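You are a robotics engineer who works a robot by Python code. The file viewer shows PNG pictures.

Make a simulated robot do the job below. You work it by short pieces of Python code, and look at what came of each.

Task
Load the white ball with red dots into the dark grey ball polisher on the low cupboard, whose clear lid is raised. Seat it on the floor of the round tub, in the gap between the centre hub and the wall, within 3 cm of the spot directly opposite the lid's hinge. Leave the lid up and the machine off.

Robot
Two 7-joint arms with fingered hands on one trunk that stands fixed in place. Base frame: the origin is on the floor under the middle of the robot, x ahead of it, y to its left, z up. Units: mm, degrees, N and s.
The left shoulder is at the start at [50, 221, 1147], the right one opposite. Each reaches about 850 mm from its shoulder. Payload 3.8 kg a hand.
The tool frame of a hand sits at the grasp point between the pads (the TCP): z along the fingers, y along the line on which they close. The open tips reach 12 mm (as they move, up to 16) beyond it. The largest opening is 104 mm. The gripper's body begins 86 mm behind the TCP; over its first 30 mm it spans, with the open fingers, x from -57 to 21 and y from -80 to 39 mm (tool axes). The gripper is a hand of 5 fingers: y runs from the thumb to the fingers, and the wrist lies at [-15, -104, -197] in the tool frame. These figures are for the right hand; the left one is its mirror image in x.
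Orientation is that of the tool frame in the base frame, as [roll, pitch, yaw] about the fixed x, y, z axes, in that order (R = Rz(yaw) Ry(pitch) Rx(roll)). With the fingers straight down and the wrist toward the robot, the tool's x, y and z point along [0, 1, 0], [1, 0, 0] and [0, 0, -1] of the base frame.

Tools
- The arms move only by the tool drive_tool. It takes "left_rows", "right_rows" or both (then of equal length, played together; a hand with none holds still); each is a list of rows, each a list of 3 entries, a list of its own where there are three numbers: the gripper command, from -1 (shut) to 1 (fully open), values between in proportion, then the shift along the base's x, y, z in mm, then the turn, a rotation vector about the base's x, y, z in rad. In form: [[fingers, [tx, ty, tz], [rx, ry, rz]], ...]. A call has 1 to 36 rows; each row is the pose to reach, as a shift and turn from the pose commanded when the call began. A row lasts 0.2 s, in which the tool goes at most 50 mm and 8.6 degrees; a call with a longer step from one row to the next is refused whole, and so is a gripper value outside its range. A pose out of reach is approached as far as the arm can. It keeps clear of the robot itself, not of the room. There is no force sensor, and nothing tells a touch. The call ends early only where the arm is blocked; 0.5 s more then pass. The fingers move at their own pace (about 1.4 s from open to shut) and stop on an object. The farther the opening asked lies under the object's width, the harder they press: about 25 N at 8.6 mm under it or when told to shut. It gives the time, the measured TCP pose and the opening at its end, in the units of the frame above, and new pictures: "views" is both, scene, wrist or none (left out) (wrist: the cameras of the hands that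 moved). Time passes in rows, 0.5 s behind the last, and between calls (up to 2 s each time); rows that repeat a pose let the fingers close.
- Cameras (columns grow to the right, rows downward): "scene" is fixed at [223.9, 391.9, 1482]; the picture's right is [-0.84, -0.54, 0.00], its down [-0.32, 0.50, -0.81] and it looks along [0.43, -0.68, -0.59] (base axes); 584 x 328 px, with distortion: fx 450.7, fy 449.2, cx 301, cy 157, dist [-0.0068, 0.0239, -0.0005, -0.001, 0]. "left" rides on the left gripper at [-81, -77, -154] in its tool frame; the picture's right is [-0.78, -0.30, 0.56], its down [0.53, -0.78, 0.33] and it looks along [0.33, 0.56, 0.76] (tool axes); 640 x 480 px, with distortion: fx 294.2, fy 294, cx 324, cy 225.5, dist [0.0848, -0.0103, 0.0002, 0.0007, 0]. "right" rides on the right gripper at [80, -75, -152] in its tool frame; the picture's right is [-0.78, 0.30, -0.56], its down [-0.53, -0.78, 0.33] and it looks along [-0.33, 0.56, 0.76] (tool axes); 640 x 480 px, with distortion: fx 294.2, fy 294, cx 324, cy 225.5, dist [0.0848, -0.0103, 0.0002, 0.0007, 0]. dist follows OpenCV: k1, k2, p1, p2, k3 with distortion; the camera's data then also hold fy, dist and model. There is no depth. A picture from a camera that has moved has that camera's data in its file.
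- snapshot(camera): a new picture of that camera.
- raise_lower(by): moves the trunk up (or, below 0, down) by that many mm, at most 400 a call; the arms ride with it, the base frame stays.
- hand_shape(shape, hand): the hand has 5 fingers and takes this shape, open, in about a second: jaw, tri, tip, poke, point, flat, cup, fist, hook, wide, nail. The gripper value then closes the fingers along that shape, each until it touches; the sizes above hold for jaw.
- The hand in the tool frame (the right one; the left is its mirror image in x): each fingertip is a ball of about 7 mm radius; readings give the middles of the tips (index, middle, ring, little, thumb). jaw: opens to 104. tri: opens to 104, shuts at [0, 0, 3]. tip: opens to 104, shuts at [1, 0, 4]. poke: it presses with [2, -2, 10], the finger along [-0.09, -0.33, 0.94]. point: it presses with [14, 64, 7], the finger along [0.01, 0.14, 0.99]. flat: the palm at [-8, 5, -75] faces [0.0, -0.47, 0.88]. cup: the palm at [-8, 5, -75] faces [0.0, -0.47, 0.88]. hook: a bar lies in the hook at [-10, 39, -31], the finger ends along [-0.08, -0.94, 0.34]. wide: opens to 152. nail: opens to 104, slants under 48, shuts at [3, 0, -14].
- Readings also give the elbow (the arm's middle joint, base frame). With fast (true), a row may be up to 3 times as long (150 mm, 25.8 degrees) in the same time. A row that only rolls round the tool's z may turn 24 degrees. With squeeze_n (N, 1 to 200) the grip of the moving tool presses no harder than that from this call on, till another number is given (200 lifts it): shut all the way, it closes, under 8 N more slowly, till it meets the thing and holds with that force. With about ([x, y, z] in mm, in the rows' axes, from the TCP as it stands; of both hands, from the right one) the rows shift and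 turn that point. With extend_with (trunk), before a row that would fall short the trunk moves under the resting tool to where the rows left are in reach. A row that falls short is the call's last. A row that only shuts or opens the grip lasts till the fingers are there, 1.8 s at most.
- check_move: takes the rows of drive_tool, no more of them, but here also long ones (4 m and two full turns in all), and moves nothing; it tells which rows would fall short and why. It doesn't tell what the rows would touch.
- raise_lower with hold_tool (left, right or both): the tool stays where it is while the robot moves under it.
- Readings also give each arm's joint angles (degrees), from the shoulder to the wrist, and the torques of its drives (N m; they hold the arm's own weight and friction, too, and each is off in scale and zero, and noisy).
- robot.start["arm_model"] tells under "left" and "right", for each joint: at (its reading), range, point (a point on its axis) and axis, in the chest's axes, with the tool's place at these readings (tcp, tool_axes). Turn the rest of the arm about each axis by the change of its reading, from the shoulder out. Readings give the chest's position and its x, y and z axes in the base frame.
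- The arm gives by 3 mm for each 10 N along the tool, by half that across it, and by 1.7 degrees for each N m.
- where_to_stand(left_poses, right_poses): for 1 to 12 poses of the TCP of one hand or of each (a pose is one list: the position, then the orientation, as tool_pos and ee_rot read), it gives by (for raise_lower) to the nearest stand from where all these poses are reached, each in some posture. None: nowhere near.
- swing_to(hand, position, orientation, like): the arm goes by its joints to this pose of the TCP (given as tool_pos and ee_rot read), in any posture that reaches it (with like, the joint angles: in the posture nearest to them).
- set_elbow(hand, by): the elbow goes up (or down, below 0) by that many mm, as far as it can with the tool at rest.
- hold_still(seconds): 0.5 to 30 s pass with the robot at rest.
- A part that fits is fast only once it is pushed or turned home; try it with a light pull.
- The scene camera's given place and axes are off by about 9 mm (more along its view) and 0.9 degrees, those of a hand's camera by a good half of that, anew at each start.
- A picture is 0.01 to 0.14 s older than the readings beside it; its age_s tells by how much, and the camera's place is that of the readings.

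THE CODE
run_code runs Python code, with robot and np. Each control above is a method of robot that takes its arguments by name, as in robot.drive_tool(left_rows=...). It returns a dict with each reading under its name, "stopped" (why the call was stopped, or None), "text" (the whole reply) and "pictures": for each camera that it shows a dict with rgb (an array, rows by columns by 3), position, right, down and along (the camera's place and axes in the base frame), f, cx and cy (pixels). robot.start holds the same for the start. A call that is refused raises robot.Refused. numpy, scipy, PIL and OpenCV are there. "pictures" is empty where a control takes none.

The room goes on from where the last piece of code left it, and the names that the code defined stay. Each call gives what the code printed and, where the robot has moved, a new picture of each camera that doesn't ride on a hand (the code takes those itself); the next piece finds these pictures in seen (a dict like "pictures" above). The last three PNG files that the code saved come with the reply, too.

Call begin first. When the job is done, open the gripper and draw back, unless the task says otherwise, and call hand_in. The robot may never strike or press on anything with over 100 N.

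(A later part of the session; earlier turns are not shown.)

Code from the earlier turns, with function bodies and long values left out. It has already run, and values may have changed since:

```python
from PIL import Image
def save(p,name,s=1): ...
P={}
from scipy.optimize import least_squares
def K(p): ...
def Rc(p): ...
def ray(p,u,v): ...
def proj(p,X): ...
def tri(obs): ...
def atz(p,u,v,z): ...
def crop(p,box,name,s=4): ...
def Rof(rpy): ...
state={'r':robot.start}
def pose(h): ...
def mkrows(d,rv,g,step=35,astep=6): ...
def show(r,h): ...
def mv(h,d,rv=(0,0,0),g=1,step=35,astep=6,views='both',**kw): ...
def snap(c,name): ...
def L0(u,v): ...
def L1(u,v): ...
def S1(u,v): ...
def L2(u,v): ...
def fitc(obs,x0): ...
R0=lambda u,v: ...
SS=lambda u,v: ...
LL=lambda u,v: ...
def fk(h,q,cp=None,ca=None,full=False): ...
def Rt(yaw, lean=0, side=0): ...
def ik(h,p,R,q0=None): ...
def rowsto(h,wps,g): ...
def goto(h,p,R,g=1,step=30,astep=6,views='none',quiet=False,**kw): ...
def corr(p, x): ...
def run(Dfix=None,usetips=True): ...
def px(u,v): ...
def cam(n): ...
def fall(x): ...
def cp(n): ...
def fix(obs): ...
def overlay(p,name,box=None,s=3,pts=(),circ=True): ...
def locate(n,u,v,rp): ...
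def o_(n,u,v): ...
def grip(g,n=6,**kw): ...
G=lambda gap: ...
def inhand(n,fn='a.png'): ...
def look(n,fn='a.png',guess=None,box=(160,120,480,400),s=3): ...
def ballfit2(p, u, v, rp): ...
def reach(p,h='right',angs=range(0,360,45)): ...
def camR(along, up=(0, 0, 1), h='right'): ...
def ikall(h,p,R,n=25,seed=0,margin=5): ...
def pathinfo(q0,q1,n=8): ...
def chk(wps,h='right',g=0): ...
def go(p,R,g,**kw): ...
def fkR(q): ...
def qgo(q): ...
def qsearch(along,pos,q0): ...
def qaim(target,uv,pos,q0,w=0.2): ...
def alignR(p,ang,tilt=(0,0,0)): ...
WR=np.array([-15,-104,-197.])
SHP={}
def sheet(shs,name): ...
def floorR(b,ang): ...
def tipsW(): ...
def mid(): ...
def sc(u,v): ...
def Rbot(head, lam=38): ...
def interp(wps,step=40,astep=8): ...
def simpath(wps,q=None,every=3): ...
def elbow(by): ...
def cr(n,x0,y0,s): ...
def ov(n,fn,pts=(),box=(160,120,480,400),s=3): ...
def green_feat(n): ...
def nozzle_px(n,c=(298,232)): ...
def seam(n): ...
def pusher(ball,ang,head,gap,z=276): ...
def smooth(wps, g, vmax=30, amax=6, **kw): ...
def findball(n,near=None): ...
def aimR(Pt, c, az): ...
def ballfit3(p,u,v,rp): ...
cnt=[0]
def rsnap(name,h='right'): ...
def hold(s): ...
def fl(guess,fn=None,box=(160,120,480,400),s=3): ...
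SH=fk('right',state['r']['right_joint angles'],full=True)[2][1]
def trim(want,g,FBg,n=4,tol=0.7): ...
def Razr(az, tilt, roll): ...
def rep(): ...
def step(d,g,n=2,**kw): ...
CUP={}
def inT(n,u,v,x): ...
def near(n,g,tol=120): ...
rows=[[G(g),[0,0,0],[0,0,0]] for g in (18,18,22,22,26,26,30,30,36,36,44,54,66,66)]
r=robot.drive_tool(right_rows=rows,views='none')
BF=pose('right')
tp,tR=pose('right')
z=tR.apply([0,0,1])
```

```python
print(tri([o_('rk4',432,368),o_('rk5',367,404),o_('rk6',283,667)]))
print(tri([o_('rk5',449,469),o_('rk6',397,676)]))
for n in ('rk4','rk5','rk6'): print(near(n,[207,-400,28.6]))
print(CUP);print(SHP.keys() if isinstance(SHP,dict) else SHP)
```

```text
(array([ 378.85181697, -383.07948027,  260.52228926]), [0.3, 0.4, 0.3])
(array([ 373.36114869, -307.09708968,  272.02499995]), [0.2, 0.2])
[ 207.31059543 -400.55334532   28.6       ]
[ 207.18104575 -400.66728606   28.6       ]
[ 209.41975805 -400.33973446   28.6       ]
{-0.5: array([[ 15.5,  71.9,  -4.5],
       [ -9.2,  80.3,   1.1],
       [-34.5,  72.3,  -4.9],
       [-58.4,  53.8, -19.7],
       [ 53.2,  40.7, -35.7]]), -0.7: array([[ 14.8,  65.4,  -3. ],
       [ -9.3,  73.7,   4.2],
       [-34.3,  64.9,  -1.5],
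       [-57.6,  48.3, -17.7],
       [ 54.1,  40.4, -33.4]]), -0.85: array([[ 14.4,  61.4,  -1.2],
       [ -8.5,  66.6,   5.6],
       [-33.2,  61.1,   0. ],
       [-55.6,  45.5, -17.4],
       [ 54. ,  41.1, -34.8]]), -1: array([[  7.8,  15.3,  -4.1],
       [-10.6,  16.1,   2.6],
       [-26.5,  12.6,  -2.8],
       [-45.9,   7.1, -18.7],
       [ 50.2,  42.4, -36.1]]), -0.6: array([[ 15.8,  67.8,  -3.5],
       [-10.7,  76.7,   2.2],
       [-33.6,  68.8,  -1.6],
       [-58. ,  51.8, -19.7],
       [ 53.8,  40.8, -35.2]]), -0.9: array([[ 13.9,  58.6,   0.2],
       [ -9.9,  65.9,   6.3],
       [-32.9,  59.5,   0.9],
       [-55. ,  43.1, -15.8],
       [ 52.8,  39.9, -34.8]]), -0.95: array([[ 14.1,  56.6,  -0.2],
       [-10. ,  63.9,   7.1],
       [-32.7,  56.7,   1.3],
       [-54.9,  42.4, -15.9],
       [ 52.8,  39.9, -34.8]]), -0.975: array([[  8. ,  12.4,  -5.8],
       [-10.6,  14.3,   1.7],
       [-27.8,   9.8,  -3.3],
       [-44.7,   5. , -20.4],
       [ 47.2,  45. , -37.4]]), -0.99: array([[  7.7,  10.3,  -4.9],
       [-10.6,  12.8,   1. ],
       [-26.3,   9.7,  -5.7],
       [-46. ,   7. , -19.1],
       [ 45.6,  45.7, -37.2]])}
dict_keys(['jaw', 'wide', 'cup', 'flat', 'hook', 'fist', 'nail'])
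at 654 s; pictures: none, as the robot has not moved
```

```python
BH=94.0;BN=np.array([378.9,-383.1,260.5]);hv=np.array([np.cos(np.radians(BH)),np.sin(np.radians(BH)),0]);BC=BN+50*hv;BC[2]=0
nv=np.array([-hv[1],hv[0],0]);WALL=BC+29*nv;print(BC,WALL,nv)
cT=np.array([-10,64,7.])
def tpose(tip,az,tilt,roll=0,c=cT):
    R=Razr(az,tilt,roll);return np.array(tip,float)-R.apply(c),R
for d,zz in ((22,9),(12,9),(12,40),(12,70),(12,90)):
  for tilt in (55,60,64,68,72,78,84,90,96):
    p,R=tpose(WALL+nv*d+[0,0,zz],184,tilt);w=p+R.apply(WR)
    if np.linalg.norm(w-SH)<660 and np.linalg.norm(w-SH)>605:
        t=robot.check_move(right_rows=rowsto('right',[(p+[0,0,120],R),(p,R)],0))['text']
        print(d,zz,tilt,w.round(),round(np.linalg.norm(w-SH)),round(np.linalg.norm(w[:2]-[100,-180])),t.split('\n')[0][:110])
```

```text
[ 375.41217631 -333.22179749    0.        ] [ 346.48281886 -335.24473523    0.        ] [-0.99756405 -0.06975647  0.        ]
22 9 55 [ 254. -337.  264.] 625 219 right hand would fall short: row 2 (row 2: the arm is stretched; short by 6.0 mm and 0.0 degrees; no clear pos
22 9 60 [ 232. -338.  256.] 629 206 right hand would fall short: row 2 (row 2: the arm is stretched; short by 6.0 mm and 0.0 degrees; no clear pos
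22 9 64 [ 215. -339.  249.] 634 196 right hand would fall short: row 2 (row 2: the arm is stretched; short by 12.0 mm and 0.0 degrees; no clear po
22 9 68 [ 198. -341.  241.] 641 188 right hand would fall short: row 2 (row 2: the arm is stretched; short by 19.0 mm and 0.0 degrees; no clear po
22 9 72 [ 182. -342.  232.] 650 182 right hand would fall short: row 2 (row 2: the arm is stretched; short by 27.0 mm and 0.0 degrees; no clear po
12 9 55 [ 264. -336.  264.] 626 226 right hand would fall short: row 2 (row 2: the arm is stretched; short by 6.0 mm and 0.0 degrees; no clear pos
12 9 60 [ 242. -338.  256.] 630 212 right hand would fall short: row 2 (row 2: the arm is stretched; short by 8.0 mm and 0.0 degrees; no clear pos
12 9 64 [ 225. -339.  249.] 635 202 right hand would fall short: row 2 (row 2: the arm is stretched; short by 13.0 mm and 0.0 degrees; no clear po
12 9 68 [ 208. -340.  241.] 642 193 right hand would fall short: row 2 (row 2: the arm is stretched; short by 19.0 mm and 0.0 degrees; no clear po
12 9 72 [ 192. -341.  232.] 650 186 right hand would fall short: row 2 (row 2: the arm is stretched; short by 27.0 mm and 0.0 degrees; no clear po
12 40 68 [ 208. -340.  272.] 611 193 every row is in reach
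12 40 72 [ 192. -341.  263.] 620 186 every row is in reach
12 40 78 [ 170. -343.  247.] 635 177 right hand would fall short: row 2 (row 2: the arm is stretched; short by 12.0 mm and 0.0 degrees; no clear po
12 40 84 [ 149. -344.  228.] 653 171 right hand would fall short: row 2 (row 2: the arm is stretched; short by 28.0 mm and 0.0 degrees; no clear po
12 70 78 [ 170. -343.  277.] 605 177 every row is in reach
12 70 84 [ 149. -344.  258.] 623 171 every row is in reach
12 70 90 [ 131. -345.  238.] 644 168 right hand would fall short: row 2 (row 2: the arm is stretched; short by 19.0 mm and 0.0 degrees; no clear po
12 90 90 [ 131. -345.  258.] 624 168 every row is in reach
12 90 96 [ 114. -346.  236.] 647 167 right hand would fall short: row 2 (row 2: the arm is stretched; short by 23.0 mm and 0.0 degrees; no clear po
at 654 s; pictures: scene
```

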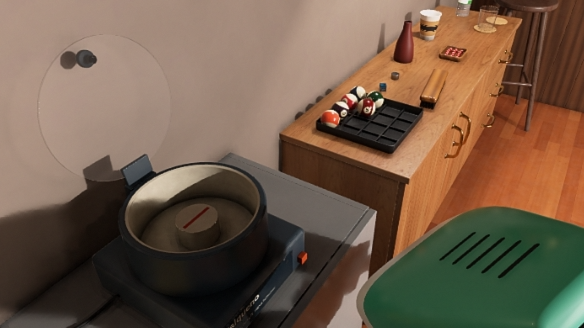

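```python
r=robot.hand_shape(shape='cup',hand='right');state['r']=r
grip(-0.95,8)
B=np.array([207.3,-400.5,28.6]);BW=WALL+nv*28.6;BW[2]=28.6;B1=BW+nv*35
u=(B1-B)/np.linalg.norm(B1-B);ph=np.degrees(np.arctan2(u[1],u[0]));print(BW,B1,ph,np.linalg.norm(B1-B))
cV2=np.array([-1.,64,7.])
def cpose(pt,az,tilt,roll=0): return tpose(pt,az,tilt,roll,cV2)
w=[cpose(B-u*55+[0,0,130],180+ph,42),cpose(B-u*55+[0,0,-5],180+ph,42),cpose(B1-u*33+[0,0,-5],180+ph,42)]
print(chk(w));simpath(w)
```

```text
None [271.7, -400.7, 314.5] 2.0 [[13.3, 57.8, 0.0], [-9.7, 62.3, 7.0], [-32.8, 56.5, 0.9], [-54.6, 43.4, -16.0], [53.9, 40.3, -35.4]]
[ 317.95248702 -337.23977037   28.6       ] [ 283.03774526 -339.68124696   28.6       ] 38.76508229668762 97.1345807564877
True
[ 198. -409.  173.] [ -13   44  -16   76 -129   22  -42] 0.0 elbow [  24. -418.  694.] wrist [ 145. -431.  388.] cam [ 209. -501.  334.]
[ 198. -409.   72.] [  16   23  -11   25  -91   21 -108] 0.1 elbow [ 112. -330.  600.] wrist [ 143. -431.  288.] cam [ 207. -501.  234.]
[ 291. -334.   72.] [  19   21  -18   40 -133   23  -59] 0.0 elbow [ 124. -317.  594.] wrist [ 243. -360.  290.] cam [ 310. -429.  237.]
at 659 s; pictures: scene
```

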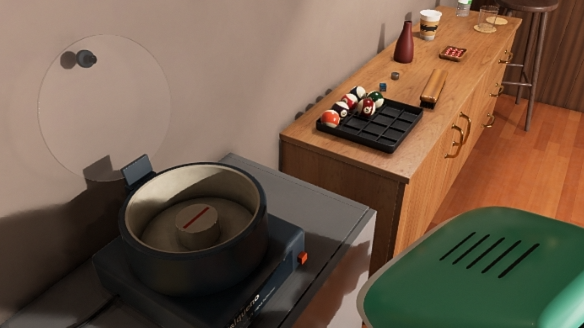

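```python
smooth([w[0]],-0.95,vmax=25,amax=5);hold(0.5);rep()
X=fl([207,-400,28.6]);save(P[f'rf{cnt[0]}'],'a.png',1.5)
```

```text
662.5 None [198.4, -408.4, 206.0] [-138.5, 0.0, -51.4] gap 2.0 q [-19.3, 52.0, -16.5, 86.1, -136.7, 21.3, -26.4] elbow [28.0, -445.0, 729.5] chest [119.0, -1.0, 890.2]
tcp [198.4, -408.5, 206.1] tipz [167.8 159.6 168.  189.3 205.9] tips [[13, 58, 0], [-10, 62, 7], [-33, 56, 1], [-55, 43, -16], [54, 40, -35]] T [-3.99, 6.27, 2.29, 1.46, -0.11, 0.06, 0.02] q4 86.2
rf19 by size [ 208.4 -400.4   34.5] tool [ -1.5 104.2 136.7] | on floor [ 208.3 -398.6   28.6] tool [ -3.  107.4 141.7] inl 136 140 px [286.9 224.5]
at 663 s; pictures: scene, a.png
```

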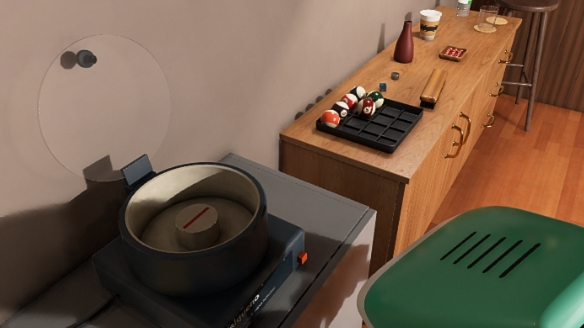

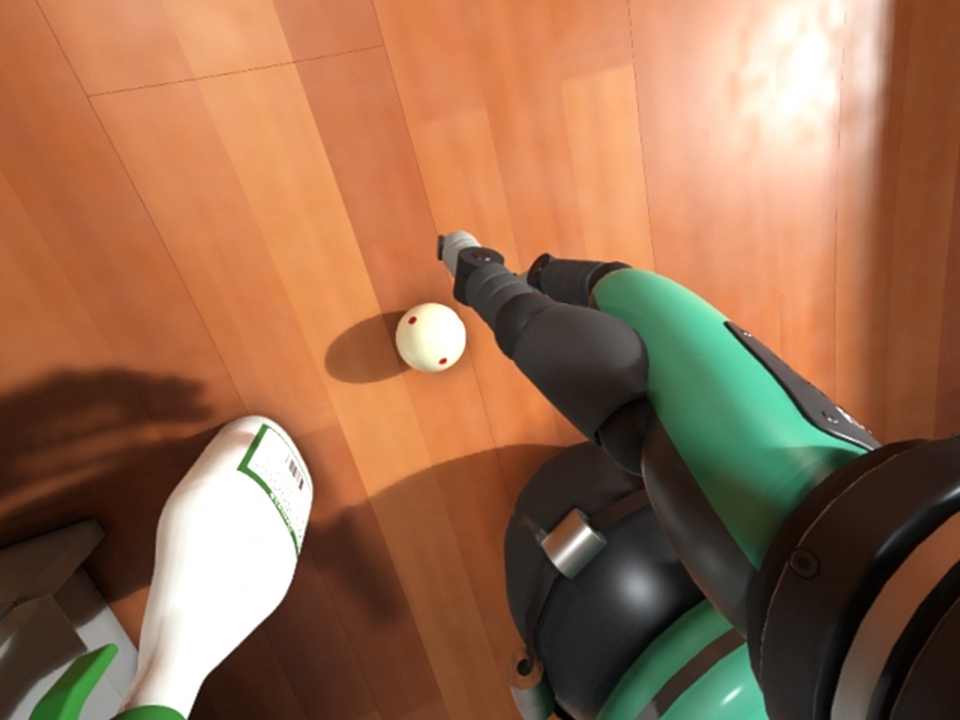

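```python
B=np.array([208.2,-399.3,28.6]);u=(B1-B)/np.linalg.norm(B1-B)
smooth([cpose(B-u*50+[0,0,-5],180+ph,42)],-0.95,vmax=20);hold(0.5);rep()
X=fl(B);save(P[f'rf{cnt[0]}'],'a.png',1.5)
smooth([cpose(B1-u*42+[0,0,-5],180+ph,42)],-0.95,vmax=4);hold(2);rep()
X=fl(B1);save(P[f'rf{cnt[0]}'],'b.png',1.5)
```

```text
665.5 None [204.0, -405.2, 70.1] [-137.6, 0.0, -51.1] gap 2.0 q [18.3, 25.8, -26.7, 24.5, -75.0, 17.6, -110.0] elbow [121.2, -334.0, 603.7] chest [119.0, -1.0, 890.2]
tcp [204.2, -405.5, 71.4] tipz [32.5 24.3 32.8 54.1 70.4] tips [[13, 58, 0], [-10, 62, 7], [-33, 56, 1], [-55, 43, -16], [54, 40, -35]] T [-1.33, 7.79, 1.11, -0.83, -0.18, -0.06, 0.07] q4 24.5
rf20 by size [ 209.  -398.5   30.3] tool [-1.2 21.7 34.2] | on floor [ 208.9 -397.7   28.6] tool [-1.9 22.6 35.8] inl 123 139 px [308.6 261.1]
672.0 None [283.6, -338.5, 70.8] [-137.7, 0.0, -51.6] gap 2.0 q [25.5, 29.9, -51.2, 38.4, -116.0, 13.6, -44.7] elbow [149.2, -350.0, 602.7] chest [119.0, -1.0, 890.2]
tcp [283.1, -338.8, 70.8] tipz [32.  22.2 32.2 53.5 70. ] tips [[13, 58, 0], [-10, 65, 7], [-33, 56, 1], [-55, 43, -16], [54, 40, -35]] T [0.78, 6.37, 1.12, 0.32, -0.14, -0.04, 0.05] q4 38.4
rf21 by size [ 282.1 -344.2   27.5] tool [ 2.  32.7 29.5] | on floor [ 282.2 -344.7   28.6] tool [ 2.4 32.1 28.5] inl 92 107 px [312.9 246.5]
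at 674 s; pictures: scene, a.png, b.png
```

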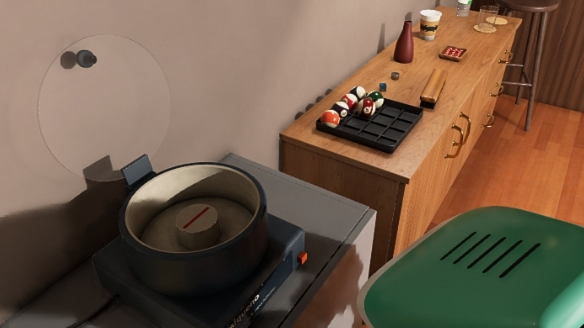

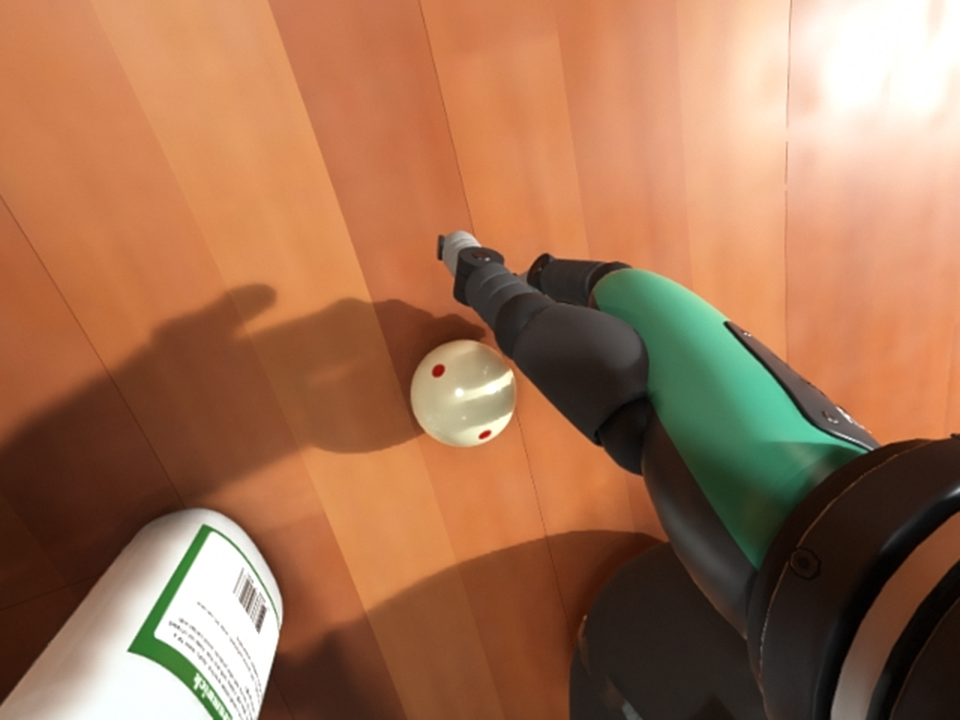

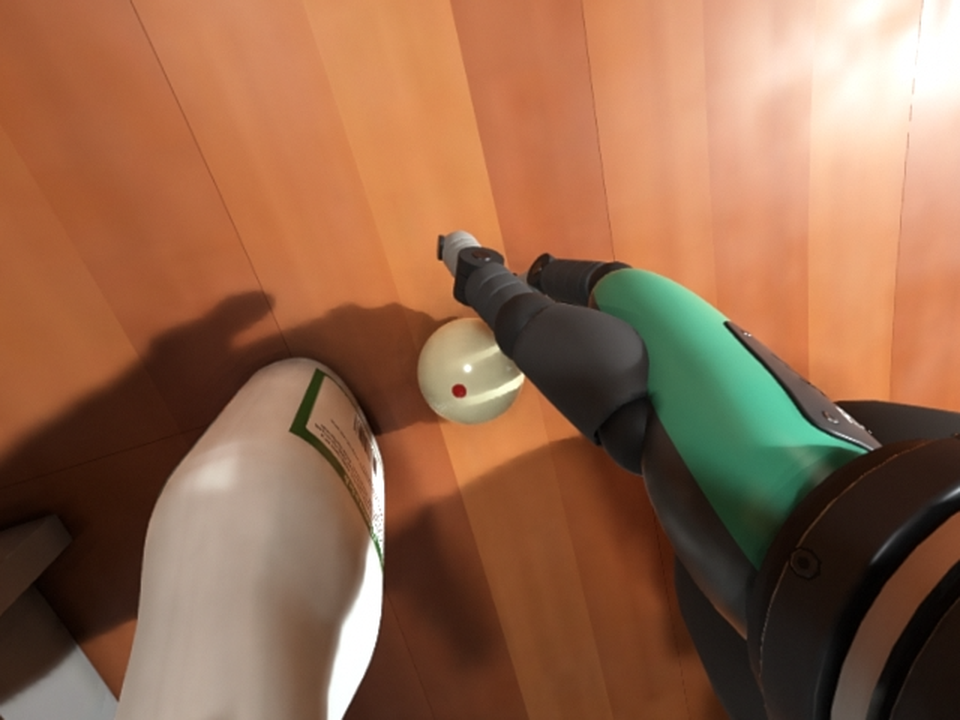

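```python
from PIL import ImageDraw
def bov(n,fn,c=None,hd=None,a=50,b=29,zs=(2,30,60,100),s=1.5,extra=[]):
    c=BC if c is None else c;hd=BH if hd is None else hd
    h=np.array([np.cos(np.radians(hd)),np.sin(np.radians(hd)),0]);nn=np.array([-h[1],h[0],0])
    p=cp(n);im=Image.fromarray(np.asarray(p['rgb']).astype(np.uint8));im=im.resize((int(640*s),int(480*s)),Image.LANCZOS);d=ImageDraw.Draw(im)
    t=np.linspace(0,2*np.pi,60)
    for z in zs:
        X=c+np.outer(a*np.cos(t),h)+np.outer(b*np.sin(t),nn)+[0,0,z]
        uv=(proj(p,X)+0.5)*s
        d.line([tuple(x) for x in uv],fill=(0,0,255),width=1)
    for X in extra:
        uv=(proj(p,np.array(X))[0]+0.5)*s;d.ellipse([uv[0]-3,uv[1]-3,uv[0]+3,uv[1]+3],outline=(0,255,255))
    im.save(fn)
bov('rf21','a.png');bov('rf19','b.png');bov('rk5','c.png')
```

```text
at 674 s; pictures: a.png, b.png, c.png
```

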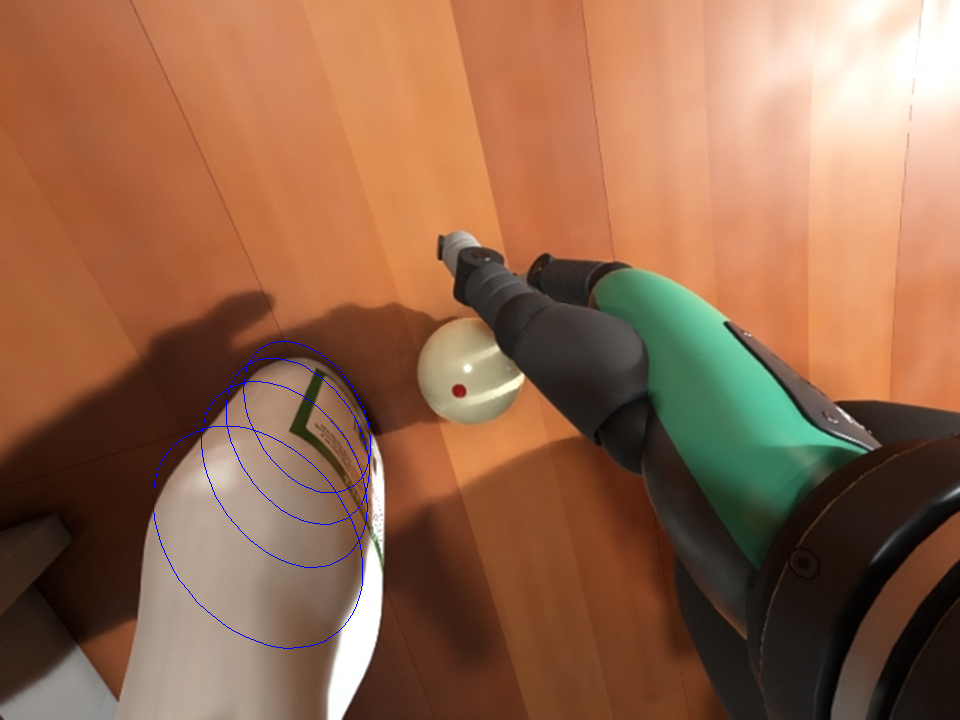

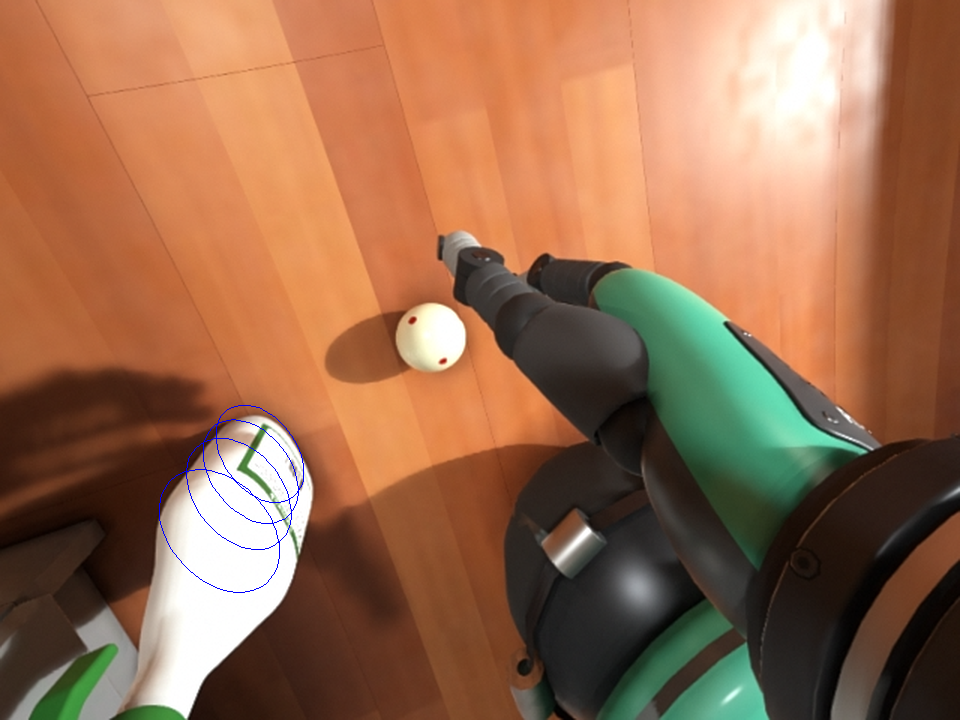

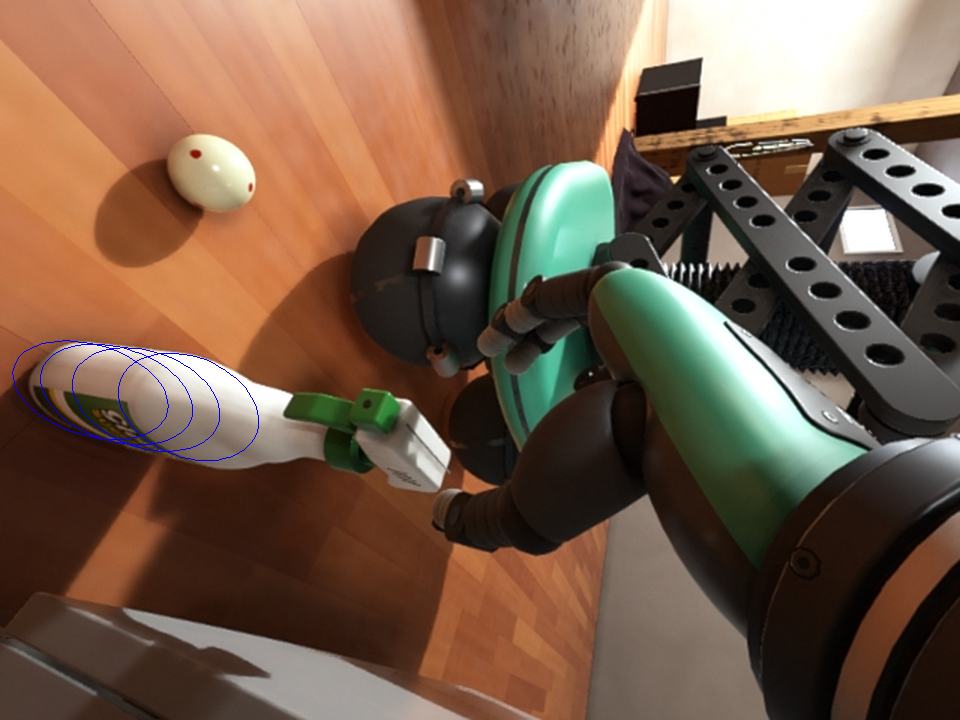

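```python
sil={'rf21':[(240,386),(200,433),(175,470),(378,450),(385,520)],'rf19':[(222,428),(190,470),(313,490),(305,540)],'rk5':[(85,343),(130,347),(180,353),(110,446),(170,461)],'rf20':[(130,545),(70,620),(20,690),(282,620),(268,690)]}
def res(x):
    c=x[:2];hd=x[2];a,b=x[3:5];h=np.array([np.cos(np.radians(hd)),np.sin(np.radians(hd))]);nn=np.array([-h[1],h[0]]);o_r=[]
    for n,L in sil.items():
        for uv in L:
            o,d=ray(*o_(n,*uv));m=np.array([-d[1],d[0]]);m/=np.linalg.norm(m)
            o_r.append(abs(m@(o[:2]-c))-np.hypot(a*(m@h),b*(m@nn)))
    return np.r_[o_r,(hd-94)*0.5,(a-50)*0.2]
s=least_squares(res,[375,-323,94,50,29]);print(s.x.round(1),s.fun.round(1))
x=s.x;bov('rf21','a.png',np.r_[x[:2],0],x[2],x[3],x[4],zs=(8,30,60,100,130));bov('rf20','b.png',np.r_[x[:2],0],x[2],x[3],x[4],zs=(8,30,60,100,130))
```

```text
[ 373.6 -318.6   90.6   60.1   30. ] [ 1.6  2.   0.8 -3.3  1.1 -0.3  0.  -1.5  1.9 -0.4  0.6  0.6 -0.1  0.6 -1.6 -0.9 -2.  -0.3  1.7 -1.7  2. ]
at 674 s; pictures: a.png, b.png
```

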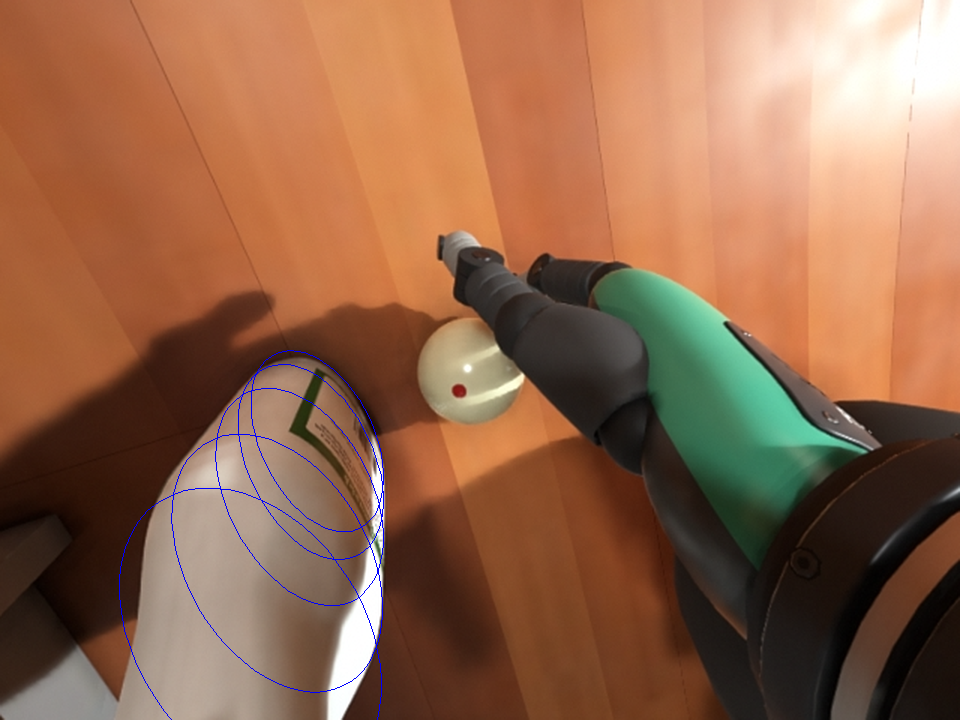

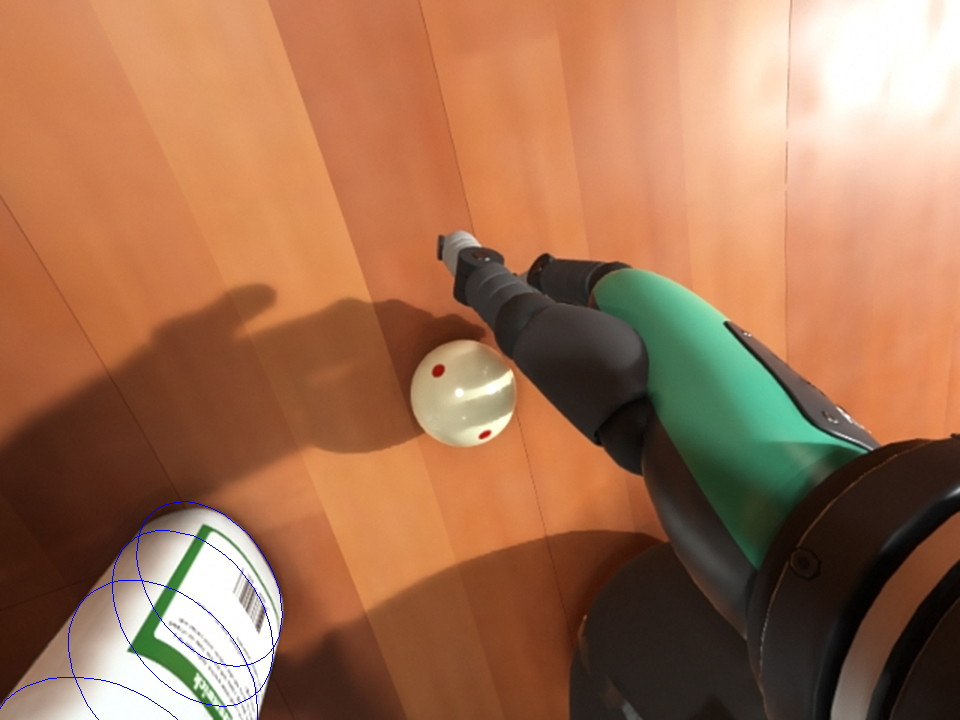

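```python
BC=np.array([373.8,-319.5,0]);BH=93.;hv=np.array([np.cos(np.radians(BH)),np.sin(np.radians(BH)),0]);nv=np.array([-hv[1],hv[0],0]);WALL=BC+30*nv
BW=WALL+nv*28.6;BW[2]=28.6;B=np.array([282.2,-344.7,28.6]);u=(BW-B)/np.linalg.norm(BW-B);print(BW,np.degrees(np.arctan2(u[1],u[0])),np.linalg.norm(BW-B))
tp,tR=pose('right');L=np.linalg.norm(BW-B)
smooth([(tp+u*(L+4.5-7),tR)],-0.95,vmax=2.5);hold(2);rep()
X=fl(BW);bov(f'rf{cnt[0]}','a.png',a=57,b=30,zs=(8,30,60,100))
```

```text
[ 315.28030926 -322.56688704   28.6       ] 33.78537745631798 39.80177823220237
677.7 None [314.4, -318.5, 72.2] [-137.8, 0.0, -51.6] gap 2.0 q [28.1, 27.8, -50.4, 38.8, -125.1, 16.8, -36.7] elbow [160.9, -337.9, 601.6] chest [119.0, -1.0, 890.2]
tcp [314.3, -318.7, 72.2] tipz [33.4 23.6 33.6 54.9 71.4] tips [[13, 58, 0], [-10, 65, 7], [-33, 56, 1], [-55, 43, -16], [54, 40, -35]] T [1.71, 5.94, 1.34, 0.77, -0.13, -0.03, 0.0] q4 38.7
rf22 by size [ 315.2 -319.6   27.6] tool [ 1.5 29.8 31.8] | on floor [ 315.3 -320.    28.6] tool [ 1.9 29.3 30.9] inl 87 118 px [310.7 250.5]
at 680 s; pictures: scene, a.png
```

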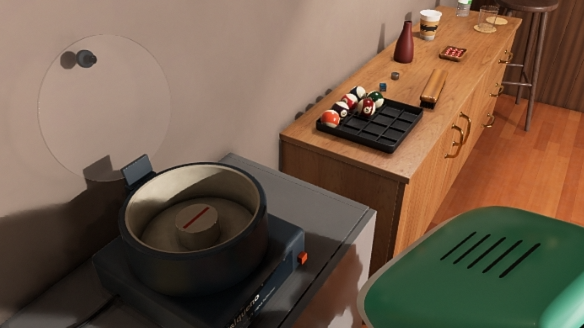

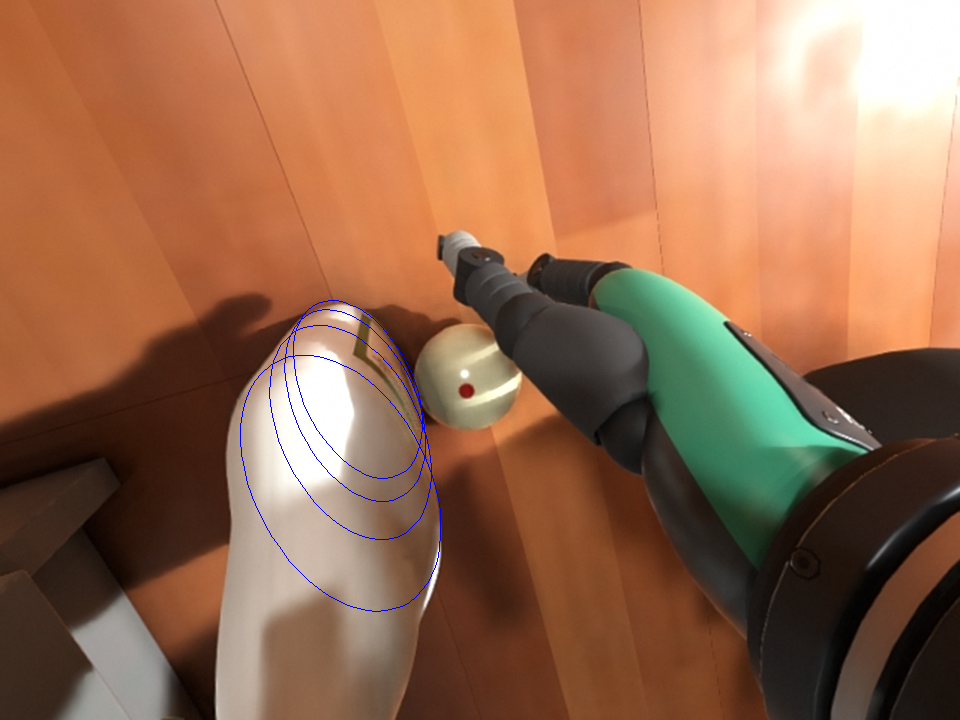

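```python
B=np.array([315.3,-320.3,28.6]);uu=-nv;AZ=180+BH-90
def spose(d,z,tilt,lat=0,roll=0):
    # middle fingertip d mm from the wall, at height z
    pt=B+uu*(28.6-d)+hv*lat;pt[2]=z
    return cpose(pt,AZ,tilt,roll)
for a in [(85,22,50),(80,14,58),(70,9,59),(58,9,60),(48,9,60),(46,25,66),(44,40,72),(42,55,78),(40,70,83),(12,70,83),(12,75,86)]:
    p,R=spose(*a);wv=p+R.apply(WR);print(a,wv.round(),round(np.linalg.norm(wv-SH)),round(np.linalg.norm(wv[:2]-[100,-180])),(p+R.apply([80,-75,-152])).round())
tp,tR=pose('right')
w=[(tp-u*18,tR),spose(85,22,50),spose(80,14,58)]
print(chk(w+[spose(70,9,59),spose(58,9,60),spose(46,25,66),spose(40,70,83),spose(12,70,83)]))
simpath(w+[spose(58,9,60),spose(40,70,83)],every=2)
```

```text
(85, 22, 50) [ 210. -312.  282.] 597 172 [ 231. -406.  231.]
(80, 14, 58) [ 179. -313.  265.] 612 155 [ 207. -407.  216.]
(70, 9, 59) [ 185. -313.  258.] 619 158 [ 214. -407.  210.]
(58, 9, 60) [ 193. -313.  256.] 621 162 [ 222. -406.  209.]
(48, 9, 60) [ 203. -312.  256.] 622 167 [ 232. -406.  209.]
(46, 25, 66) [ 179. -313.  261.] 616 155 [ 214. -407.  217.]
(44, 40, 72) [ 157. -315.  263.] 614 146 [ 196. -408.  221.]
(42, 55, 78) [ 137. -316.  262.] 615 141 [ 180. -409.  224.]
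(40, 70, 83) [ 121. -316.  262.] 616 138 [ 167. -409.  227.]
(12, 70, 83) [ 149. -315.  262.] 615 144 [ 195. -408.  227.]
(12, 75, 86) [ 140. -315.  257.] 620 141 [ 187. -408.  225.]
True
[ 298. -327.   73.] [  24   28  -46   41 -129   14  -30] 0.0 elbow [ 142. -340.  602.] wrist [ 240. -343.  287.] cam [ 300. -419.  235.]
[ 297. -325.   74.] [  18   24  -33   43 -140   13  -17] 0.0 elbow [ 117. -326.  598.] wrist [ 220. -331.  285.] cam [ 261. -419.  234.]
[ 295. -322.   76.] [  14   17  -18   44 -151   12   -8] 0.0 elbow [  99. -299.  592.] wrist [ 211. -313.  283.] cam [ 233. -407.  231.]
[ 292. -323.   72.] [  19   18  -34   32 -145   -7    1] 0.0 elbow [ 120. -297.  588.] wrist [ 178. -308.  264.] cam [ 205. -402.  214.]
[ 310. -322.   90.] [  20   18  -35   29 -146  -19    2] 0.0 elbow [ 124. -296.  588.] wrist [ 174. -317.  263.] cam [ 210. -410.  219.]
[ 305. -322.  134.] [  15   17  -34   28 -147  -39    2] 0.0 elbow [ 100. -292.  590.] wrist [ 117. -312.  262.] cam [ 164. -404.  226.]
at 680 s; pictures: scene
```

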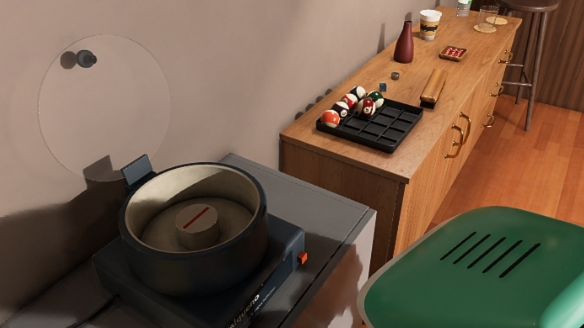

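```python
smooth(w,-0.95,vmax=8,amax=2.5);hold(0.5);rep()
smooth([spose(74,10,60)],-0.95,vmax=3,amax=1);hold(1);rep()
X=fl(B);bov(f'rf{cnt[0]}','a.png',a=57,b=30,zs=(8,100));print(tipsW().round(1))
```

```text
684.8 None [293.2, -322.0, 71.7] [-122.5, -0.1, -86.9] gap 2.0 q [19.7, 18.8, -35.5, 31.6, -142.1, -6.3, -1.3] elbow [120.6, -301.5, 589.2] chest [119.0, -1.0, 890.3]
tcp [293.0, -322.2, 71.6] tipz [22.9 13.2 23.5 43.6 56.8] tips [[13, 58, 0], [-10, 65, 7], [-33, 56, 1], [-55, 43, -16], [54, 40, -35]] T [-0.85, 4.51, 0.99, 0.75, -0.14, -0.3, 0.01] q4 31.7
686.7 None [295.9, -323.4, 69.0] [-119.9, -0.1, -86.9] gap 2.0 q [23.9, 17.6, -44.0, 23.8, -140.3, -13.4, 4.1] elbow [140.8, -289.7, 583.4] chest [118.8, -1.2, 889.0]
tcp [295.5, -323.4, 68.5] tipz [18.4  8.7 19.  38.7 51.2] tips [[13, 58, 0], [-10, 65, 7], [-33, 56, 1], [-55, 43, -16], [54, 40, -35]] T [0.13, 3.93, 0.89, -0.06, -0.11, -0.37, 0.0] q4 23.3
rf23 by size [ 313.1 -323.    34.5] tool [ 0.8 22.  32.1] | on floor [ 316.6 -320.2   28.6] tool [-1.9 25.4 38.1] inl 116 128 px [308.2 258.9]
[[ 267.5 -338.2   18.4]
 [ 268.5 -314.7    8.7]
 [ 266.6 -292.1   19. ]
 [ 257.3 -270.7   38.7]
 [ 247.5 -379.8   51.2]]
at 688 s; pictures: scene, a.png
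```

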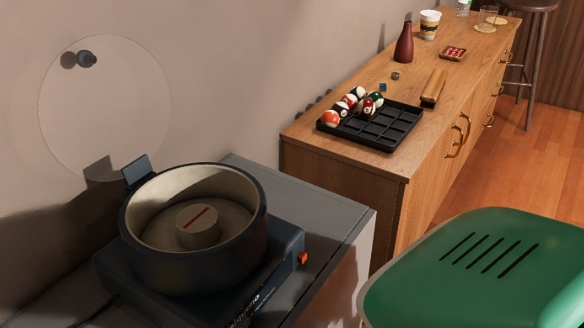

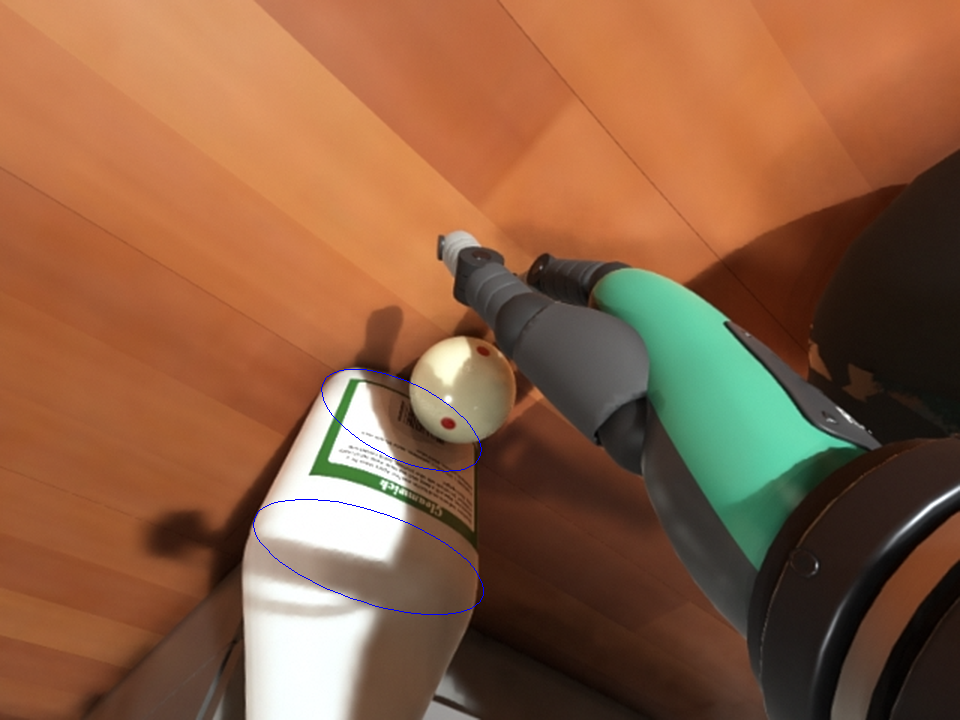

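```python
def ballwall(guess,fn=None):
    cnt[0]+=1;n=f'rf{cnt[0]}';rsnap(n);p=cp(n);tp,tR=P[n]['tool'];g=np.array(guess,float)
    uv=proj(p,g)[0];rp=294*28.6/np.dot(g-p['position'],p['along'])
    b,k,m=ballfit3(p,uv[0],uv[1],rp);o,d=ray(p,b[0],b[1]);X=o+d*28.6/np.sin(b[2])
    Xw=o+d*((B-o)@uu+1.0)/(d@uu)
    print(n,'size',X.round(1),'wall',Xw.round(1),'tool(size)',tR.inv().apply(X-tp).round(1),'tool(wall)',tR.inv().apply(Xw-tp).round(1),k,m,'mid tip',tipsW()[1].round(1))
    if fn: bov(n,fn,a=57,b=30,zs=(8,100),extra=[LC])
    return Xw
LC=tri([o_('rf21',291,431),o_('rf23',310,473),o_('rf19',238,468),o_('rf20',129,651)]);print(LC);LC=LC[0]
smooth([spose(60,10.3,60)],-0.95,vmax=2,amax=1);hold(0.5);rep();X=ballwall(B,'a.png')
smooth([spose(56,10.3,60)],-0.95,vmax=1,amax=1);hold(0.5);rep();X=ballwall(B,'b.png')
```

```text
(array([ 355.75569892, -368.7486187 ,   90.17608633]), [0.9, 0.4, 0.6, 0.7])
690.1 None [310.1, -321.0, 68.6] [-119.8, -0.1, -87.1] gap 2.0 q [25.4, 17.3, -44.5, 23.4, -140.1, -12.2, 4.2] elbow [150.0, -286.4, 583.6] chest [118.9, -1.3, 889.0]
tcp [310.4, -320.9, 68.7] tipz [18.5  8.9 19.1 38.8 51.3] tips [[13, 58, 0], [-10, 65, 7], [-33, 56, 1], [-55, 43, -16], [54, 40, -35]] T [0.17, 4.37, 0.71, 0.18, -0.12, -0.38, 0.01] q4 23.4
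rf24 size [ 314.9 -323.1   31.9] wall [ 316.4 -321.7   29. ] tool(size) [ 1.1 30.4 23. ] tool(wall) [-0.2 32.2 25.7] 89 103 mid tip [ 283.5 -312.2    8.9]
692.3 None [311.8, -320.6, 69.3] [-120.0, -0.1, -87.0] gap 2.1 q [25.7, 17.4, -44.5, 23.6, -139.9, -11.8, 4.1] elbow [148.5, -287.4, 581.9] chest [119.0, -1.2, 889.0]
tcp [311.8, -320.6, 69.3] tipz [19.3  9.6 19.9 39.6 52.2] tips [[13, 58, 0], [-10, 65, 7], [-33, 56, 1], [-55, 43, -16], [54, 40, -35]] T [0.98, 4.09, 0.93, 0.44, -0.11, -0.57, 0.0] q4 23.6
rf25 size [ 316.2 -321.5   31.3] wall [ 316.4 -321.4   31. ] tool(size) [ 0.2 31.1 22. ] tool(wall) [ 0.  31.3 22.3] 94 100 mid tip [ 284.6 -311.9    9.6]
at 693 s; pictures: scene, a.png, b.png
```

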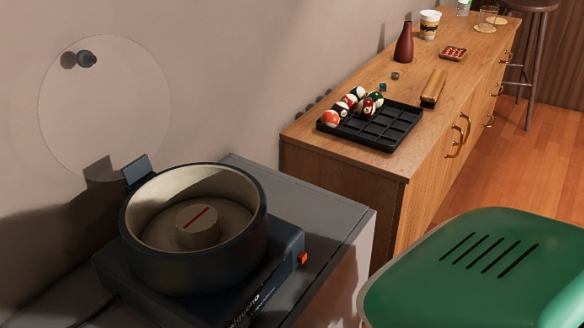

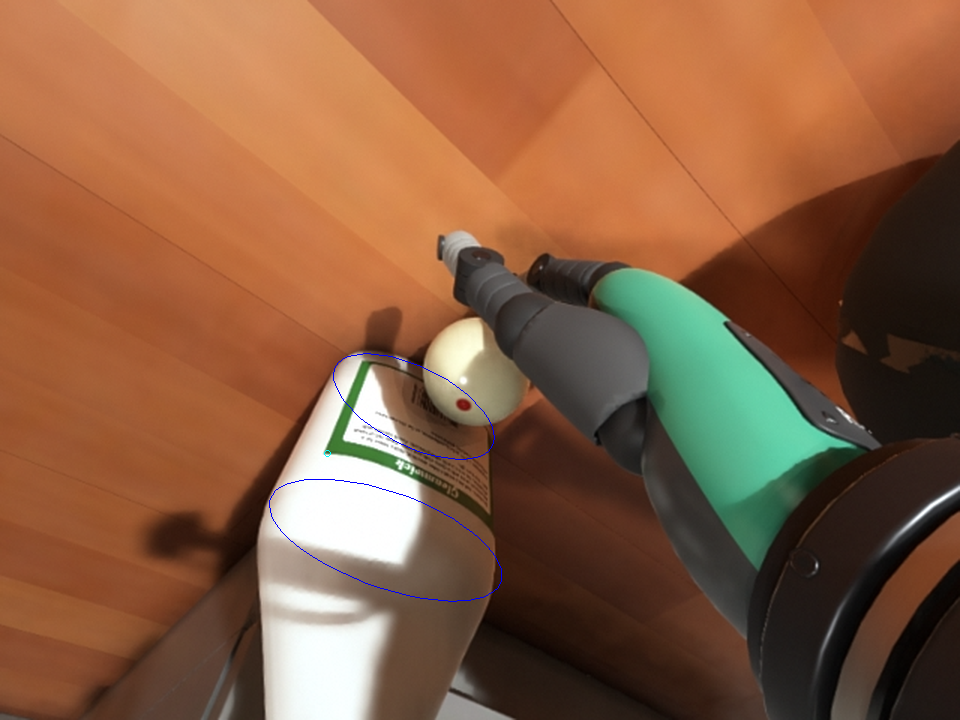

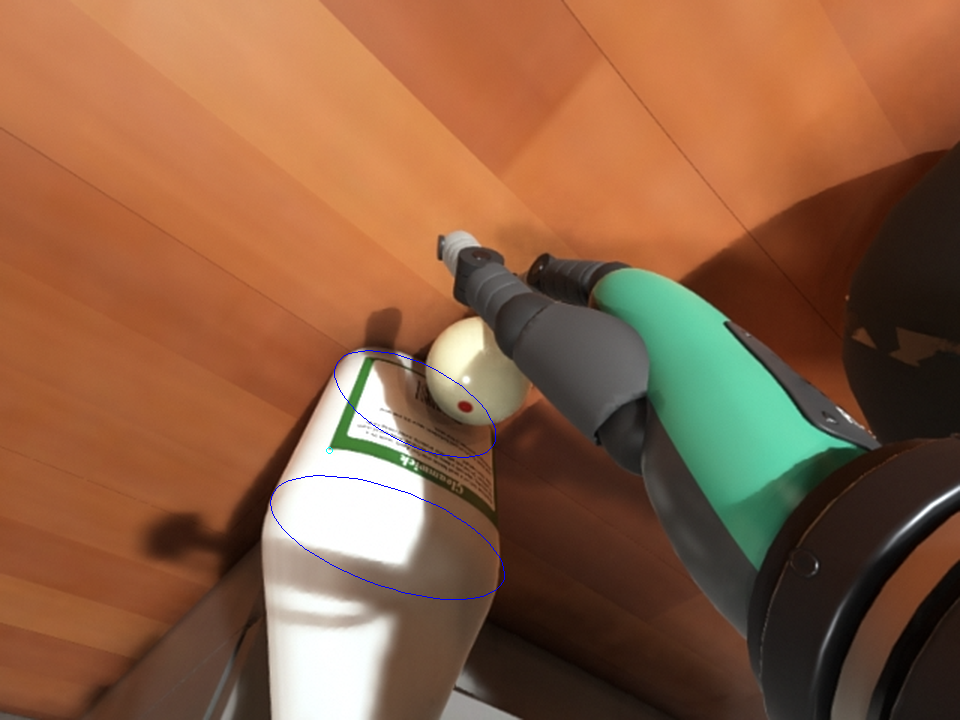

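```python
for i,fn in enumerate(['a.png','b.png']):
    step(uu*4,-0.95,n=4);hold(0.5);rep();X=ballwall(X,fn)
```

```text
tcp [315.2, -320.6, 68.5] tipz [19.9  9.7 19.2 38.9 51.6] tips [[13, 57, -1], [-10, 64, 7], [-33, 56, 1], [-55, 43, -16], [54, 40, -35]] T [2.6, 3.85, 1.06, 0.8, -0.19, -0.96, 0.02] q4 23.8
rf26 size [ 319.4 -320.2   31.1] wall [ 316.4 -323.1   37.1] tool(size) [-1.1 31.2 20.8] tool(wall) [ 1.6 27.6 15.2] 92 98 mid tip [ 288.7 -311.8    9.7]
tcp [320.9, -320.7, 70.3] tipz [20.8 12.5 20.9 40.7 53.3] tips [[14, 57, 0], [-11, 63, 6], [-33, 56, 1], [-55, 43, -16], [54, 40, -35]] T [2.0, 4.34, 1.19, 0.76, -0.14, -0.77, 0.01] q4 24.5
rf27 size [ 325.6 -320.9   30.8] wall [ 316.8 -329.2   48.4] tool(size) [-0.3 31.6 22.5] tool(wall) [ 7.5 21.   5.6] 89 100 mid tip [ 294.2 -311.1   12.5]
at 696 s; pictures: scene, a.png, b.png
```

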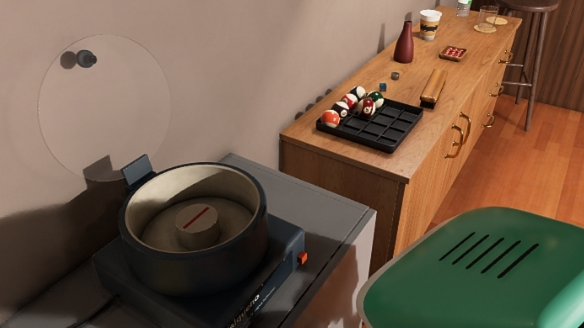

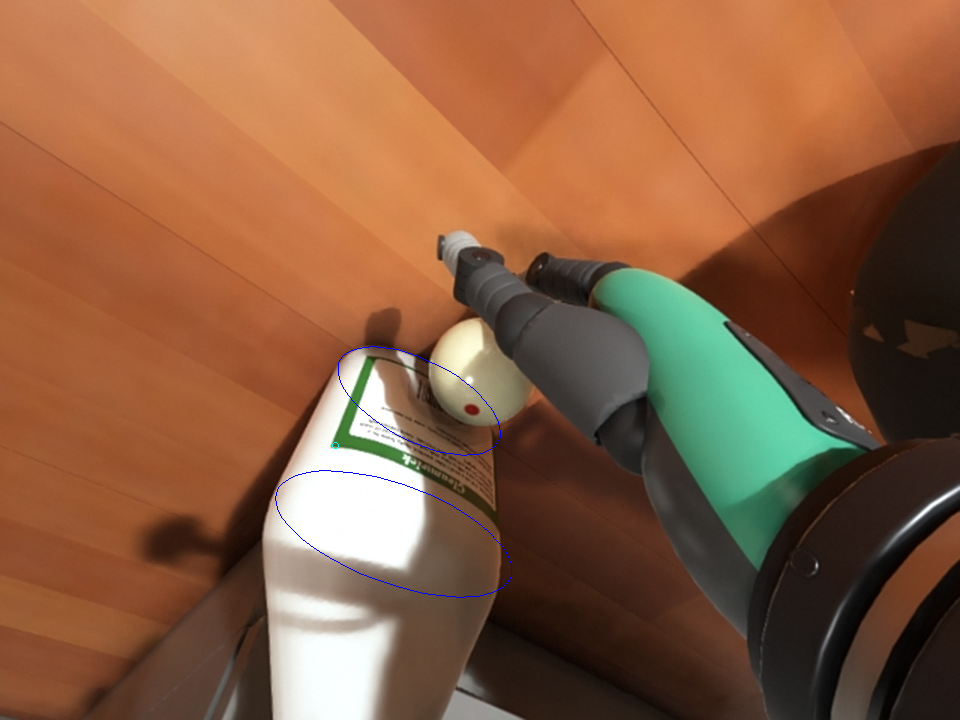

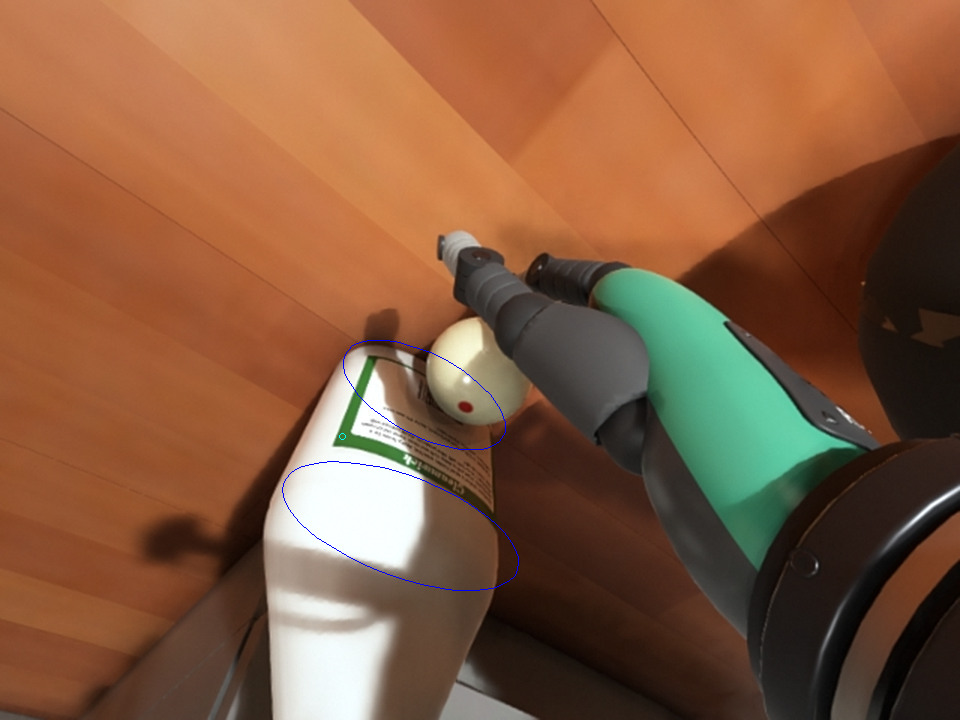

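```python
step(-uu*25+[0,0,3],-0.95,n=8);hold(0.5)
smooth([spose(85,60,60)],-0.95,vmax=12);hold(0.5);rep()
X=fl([325,-321,28.6]);save(P[f'rf{cnt[0]}'],'a.png',1.5)
smooth([cpose([230,-340,200],170,75)],-0.95,vmax=20,amax=3);hold(0.5);rsnap('rk7');save(P['rk7'],'b.png',1.5)
```

```text
701.0 None [283.9, -322.6, 118.1] [-120.0, -0.1, -87.0] gap 1.7 q [1.0, 17.3, -10.5, 58.8, -142.8, 4.7, -19.9] elbow [37.2, -301.7, 615.7] chest [118.9, -1.2, 889.0]
tcp [284.0, -322.6, 118.0] tipz [ 69.2  60.1  68.6  88.3 100.9] tips [[14, 57, 0], [-11, 63, 6], [-33, 56, 1], [-55, 43, -16], [54, 40, -35]] T [-2.67, 4.15, 1.32, 2.52, -0.13, -0.36, 0.0] q4 58.8
rf28 by size [ 324.3 -339.5   34.8] tool [16.6 53.9 74.5] | on floor [ 327.7 -337.5   28.6] tool [14.7 57.5 80.7] inl 138 140 px [282.8 233.6]
704.1 None [241.8, -342.9, 264.1] [-105.2, 0.2, -99.5] gap 1.7 q [-29.1, 9.4, 5.1, 94.2, -141.8, -2.7, -20.4] elbow [-80.8, -273.6, 700.8] chest [118.9, -1.2, 889.0]
at 705 s; pictures: scene, a.png, b.png
```

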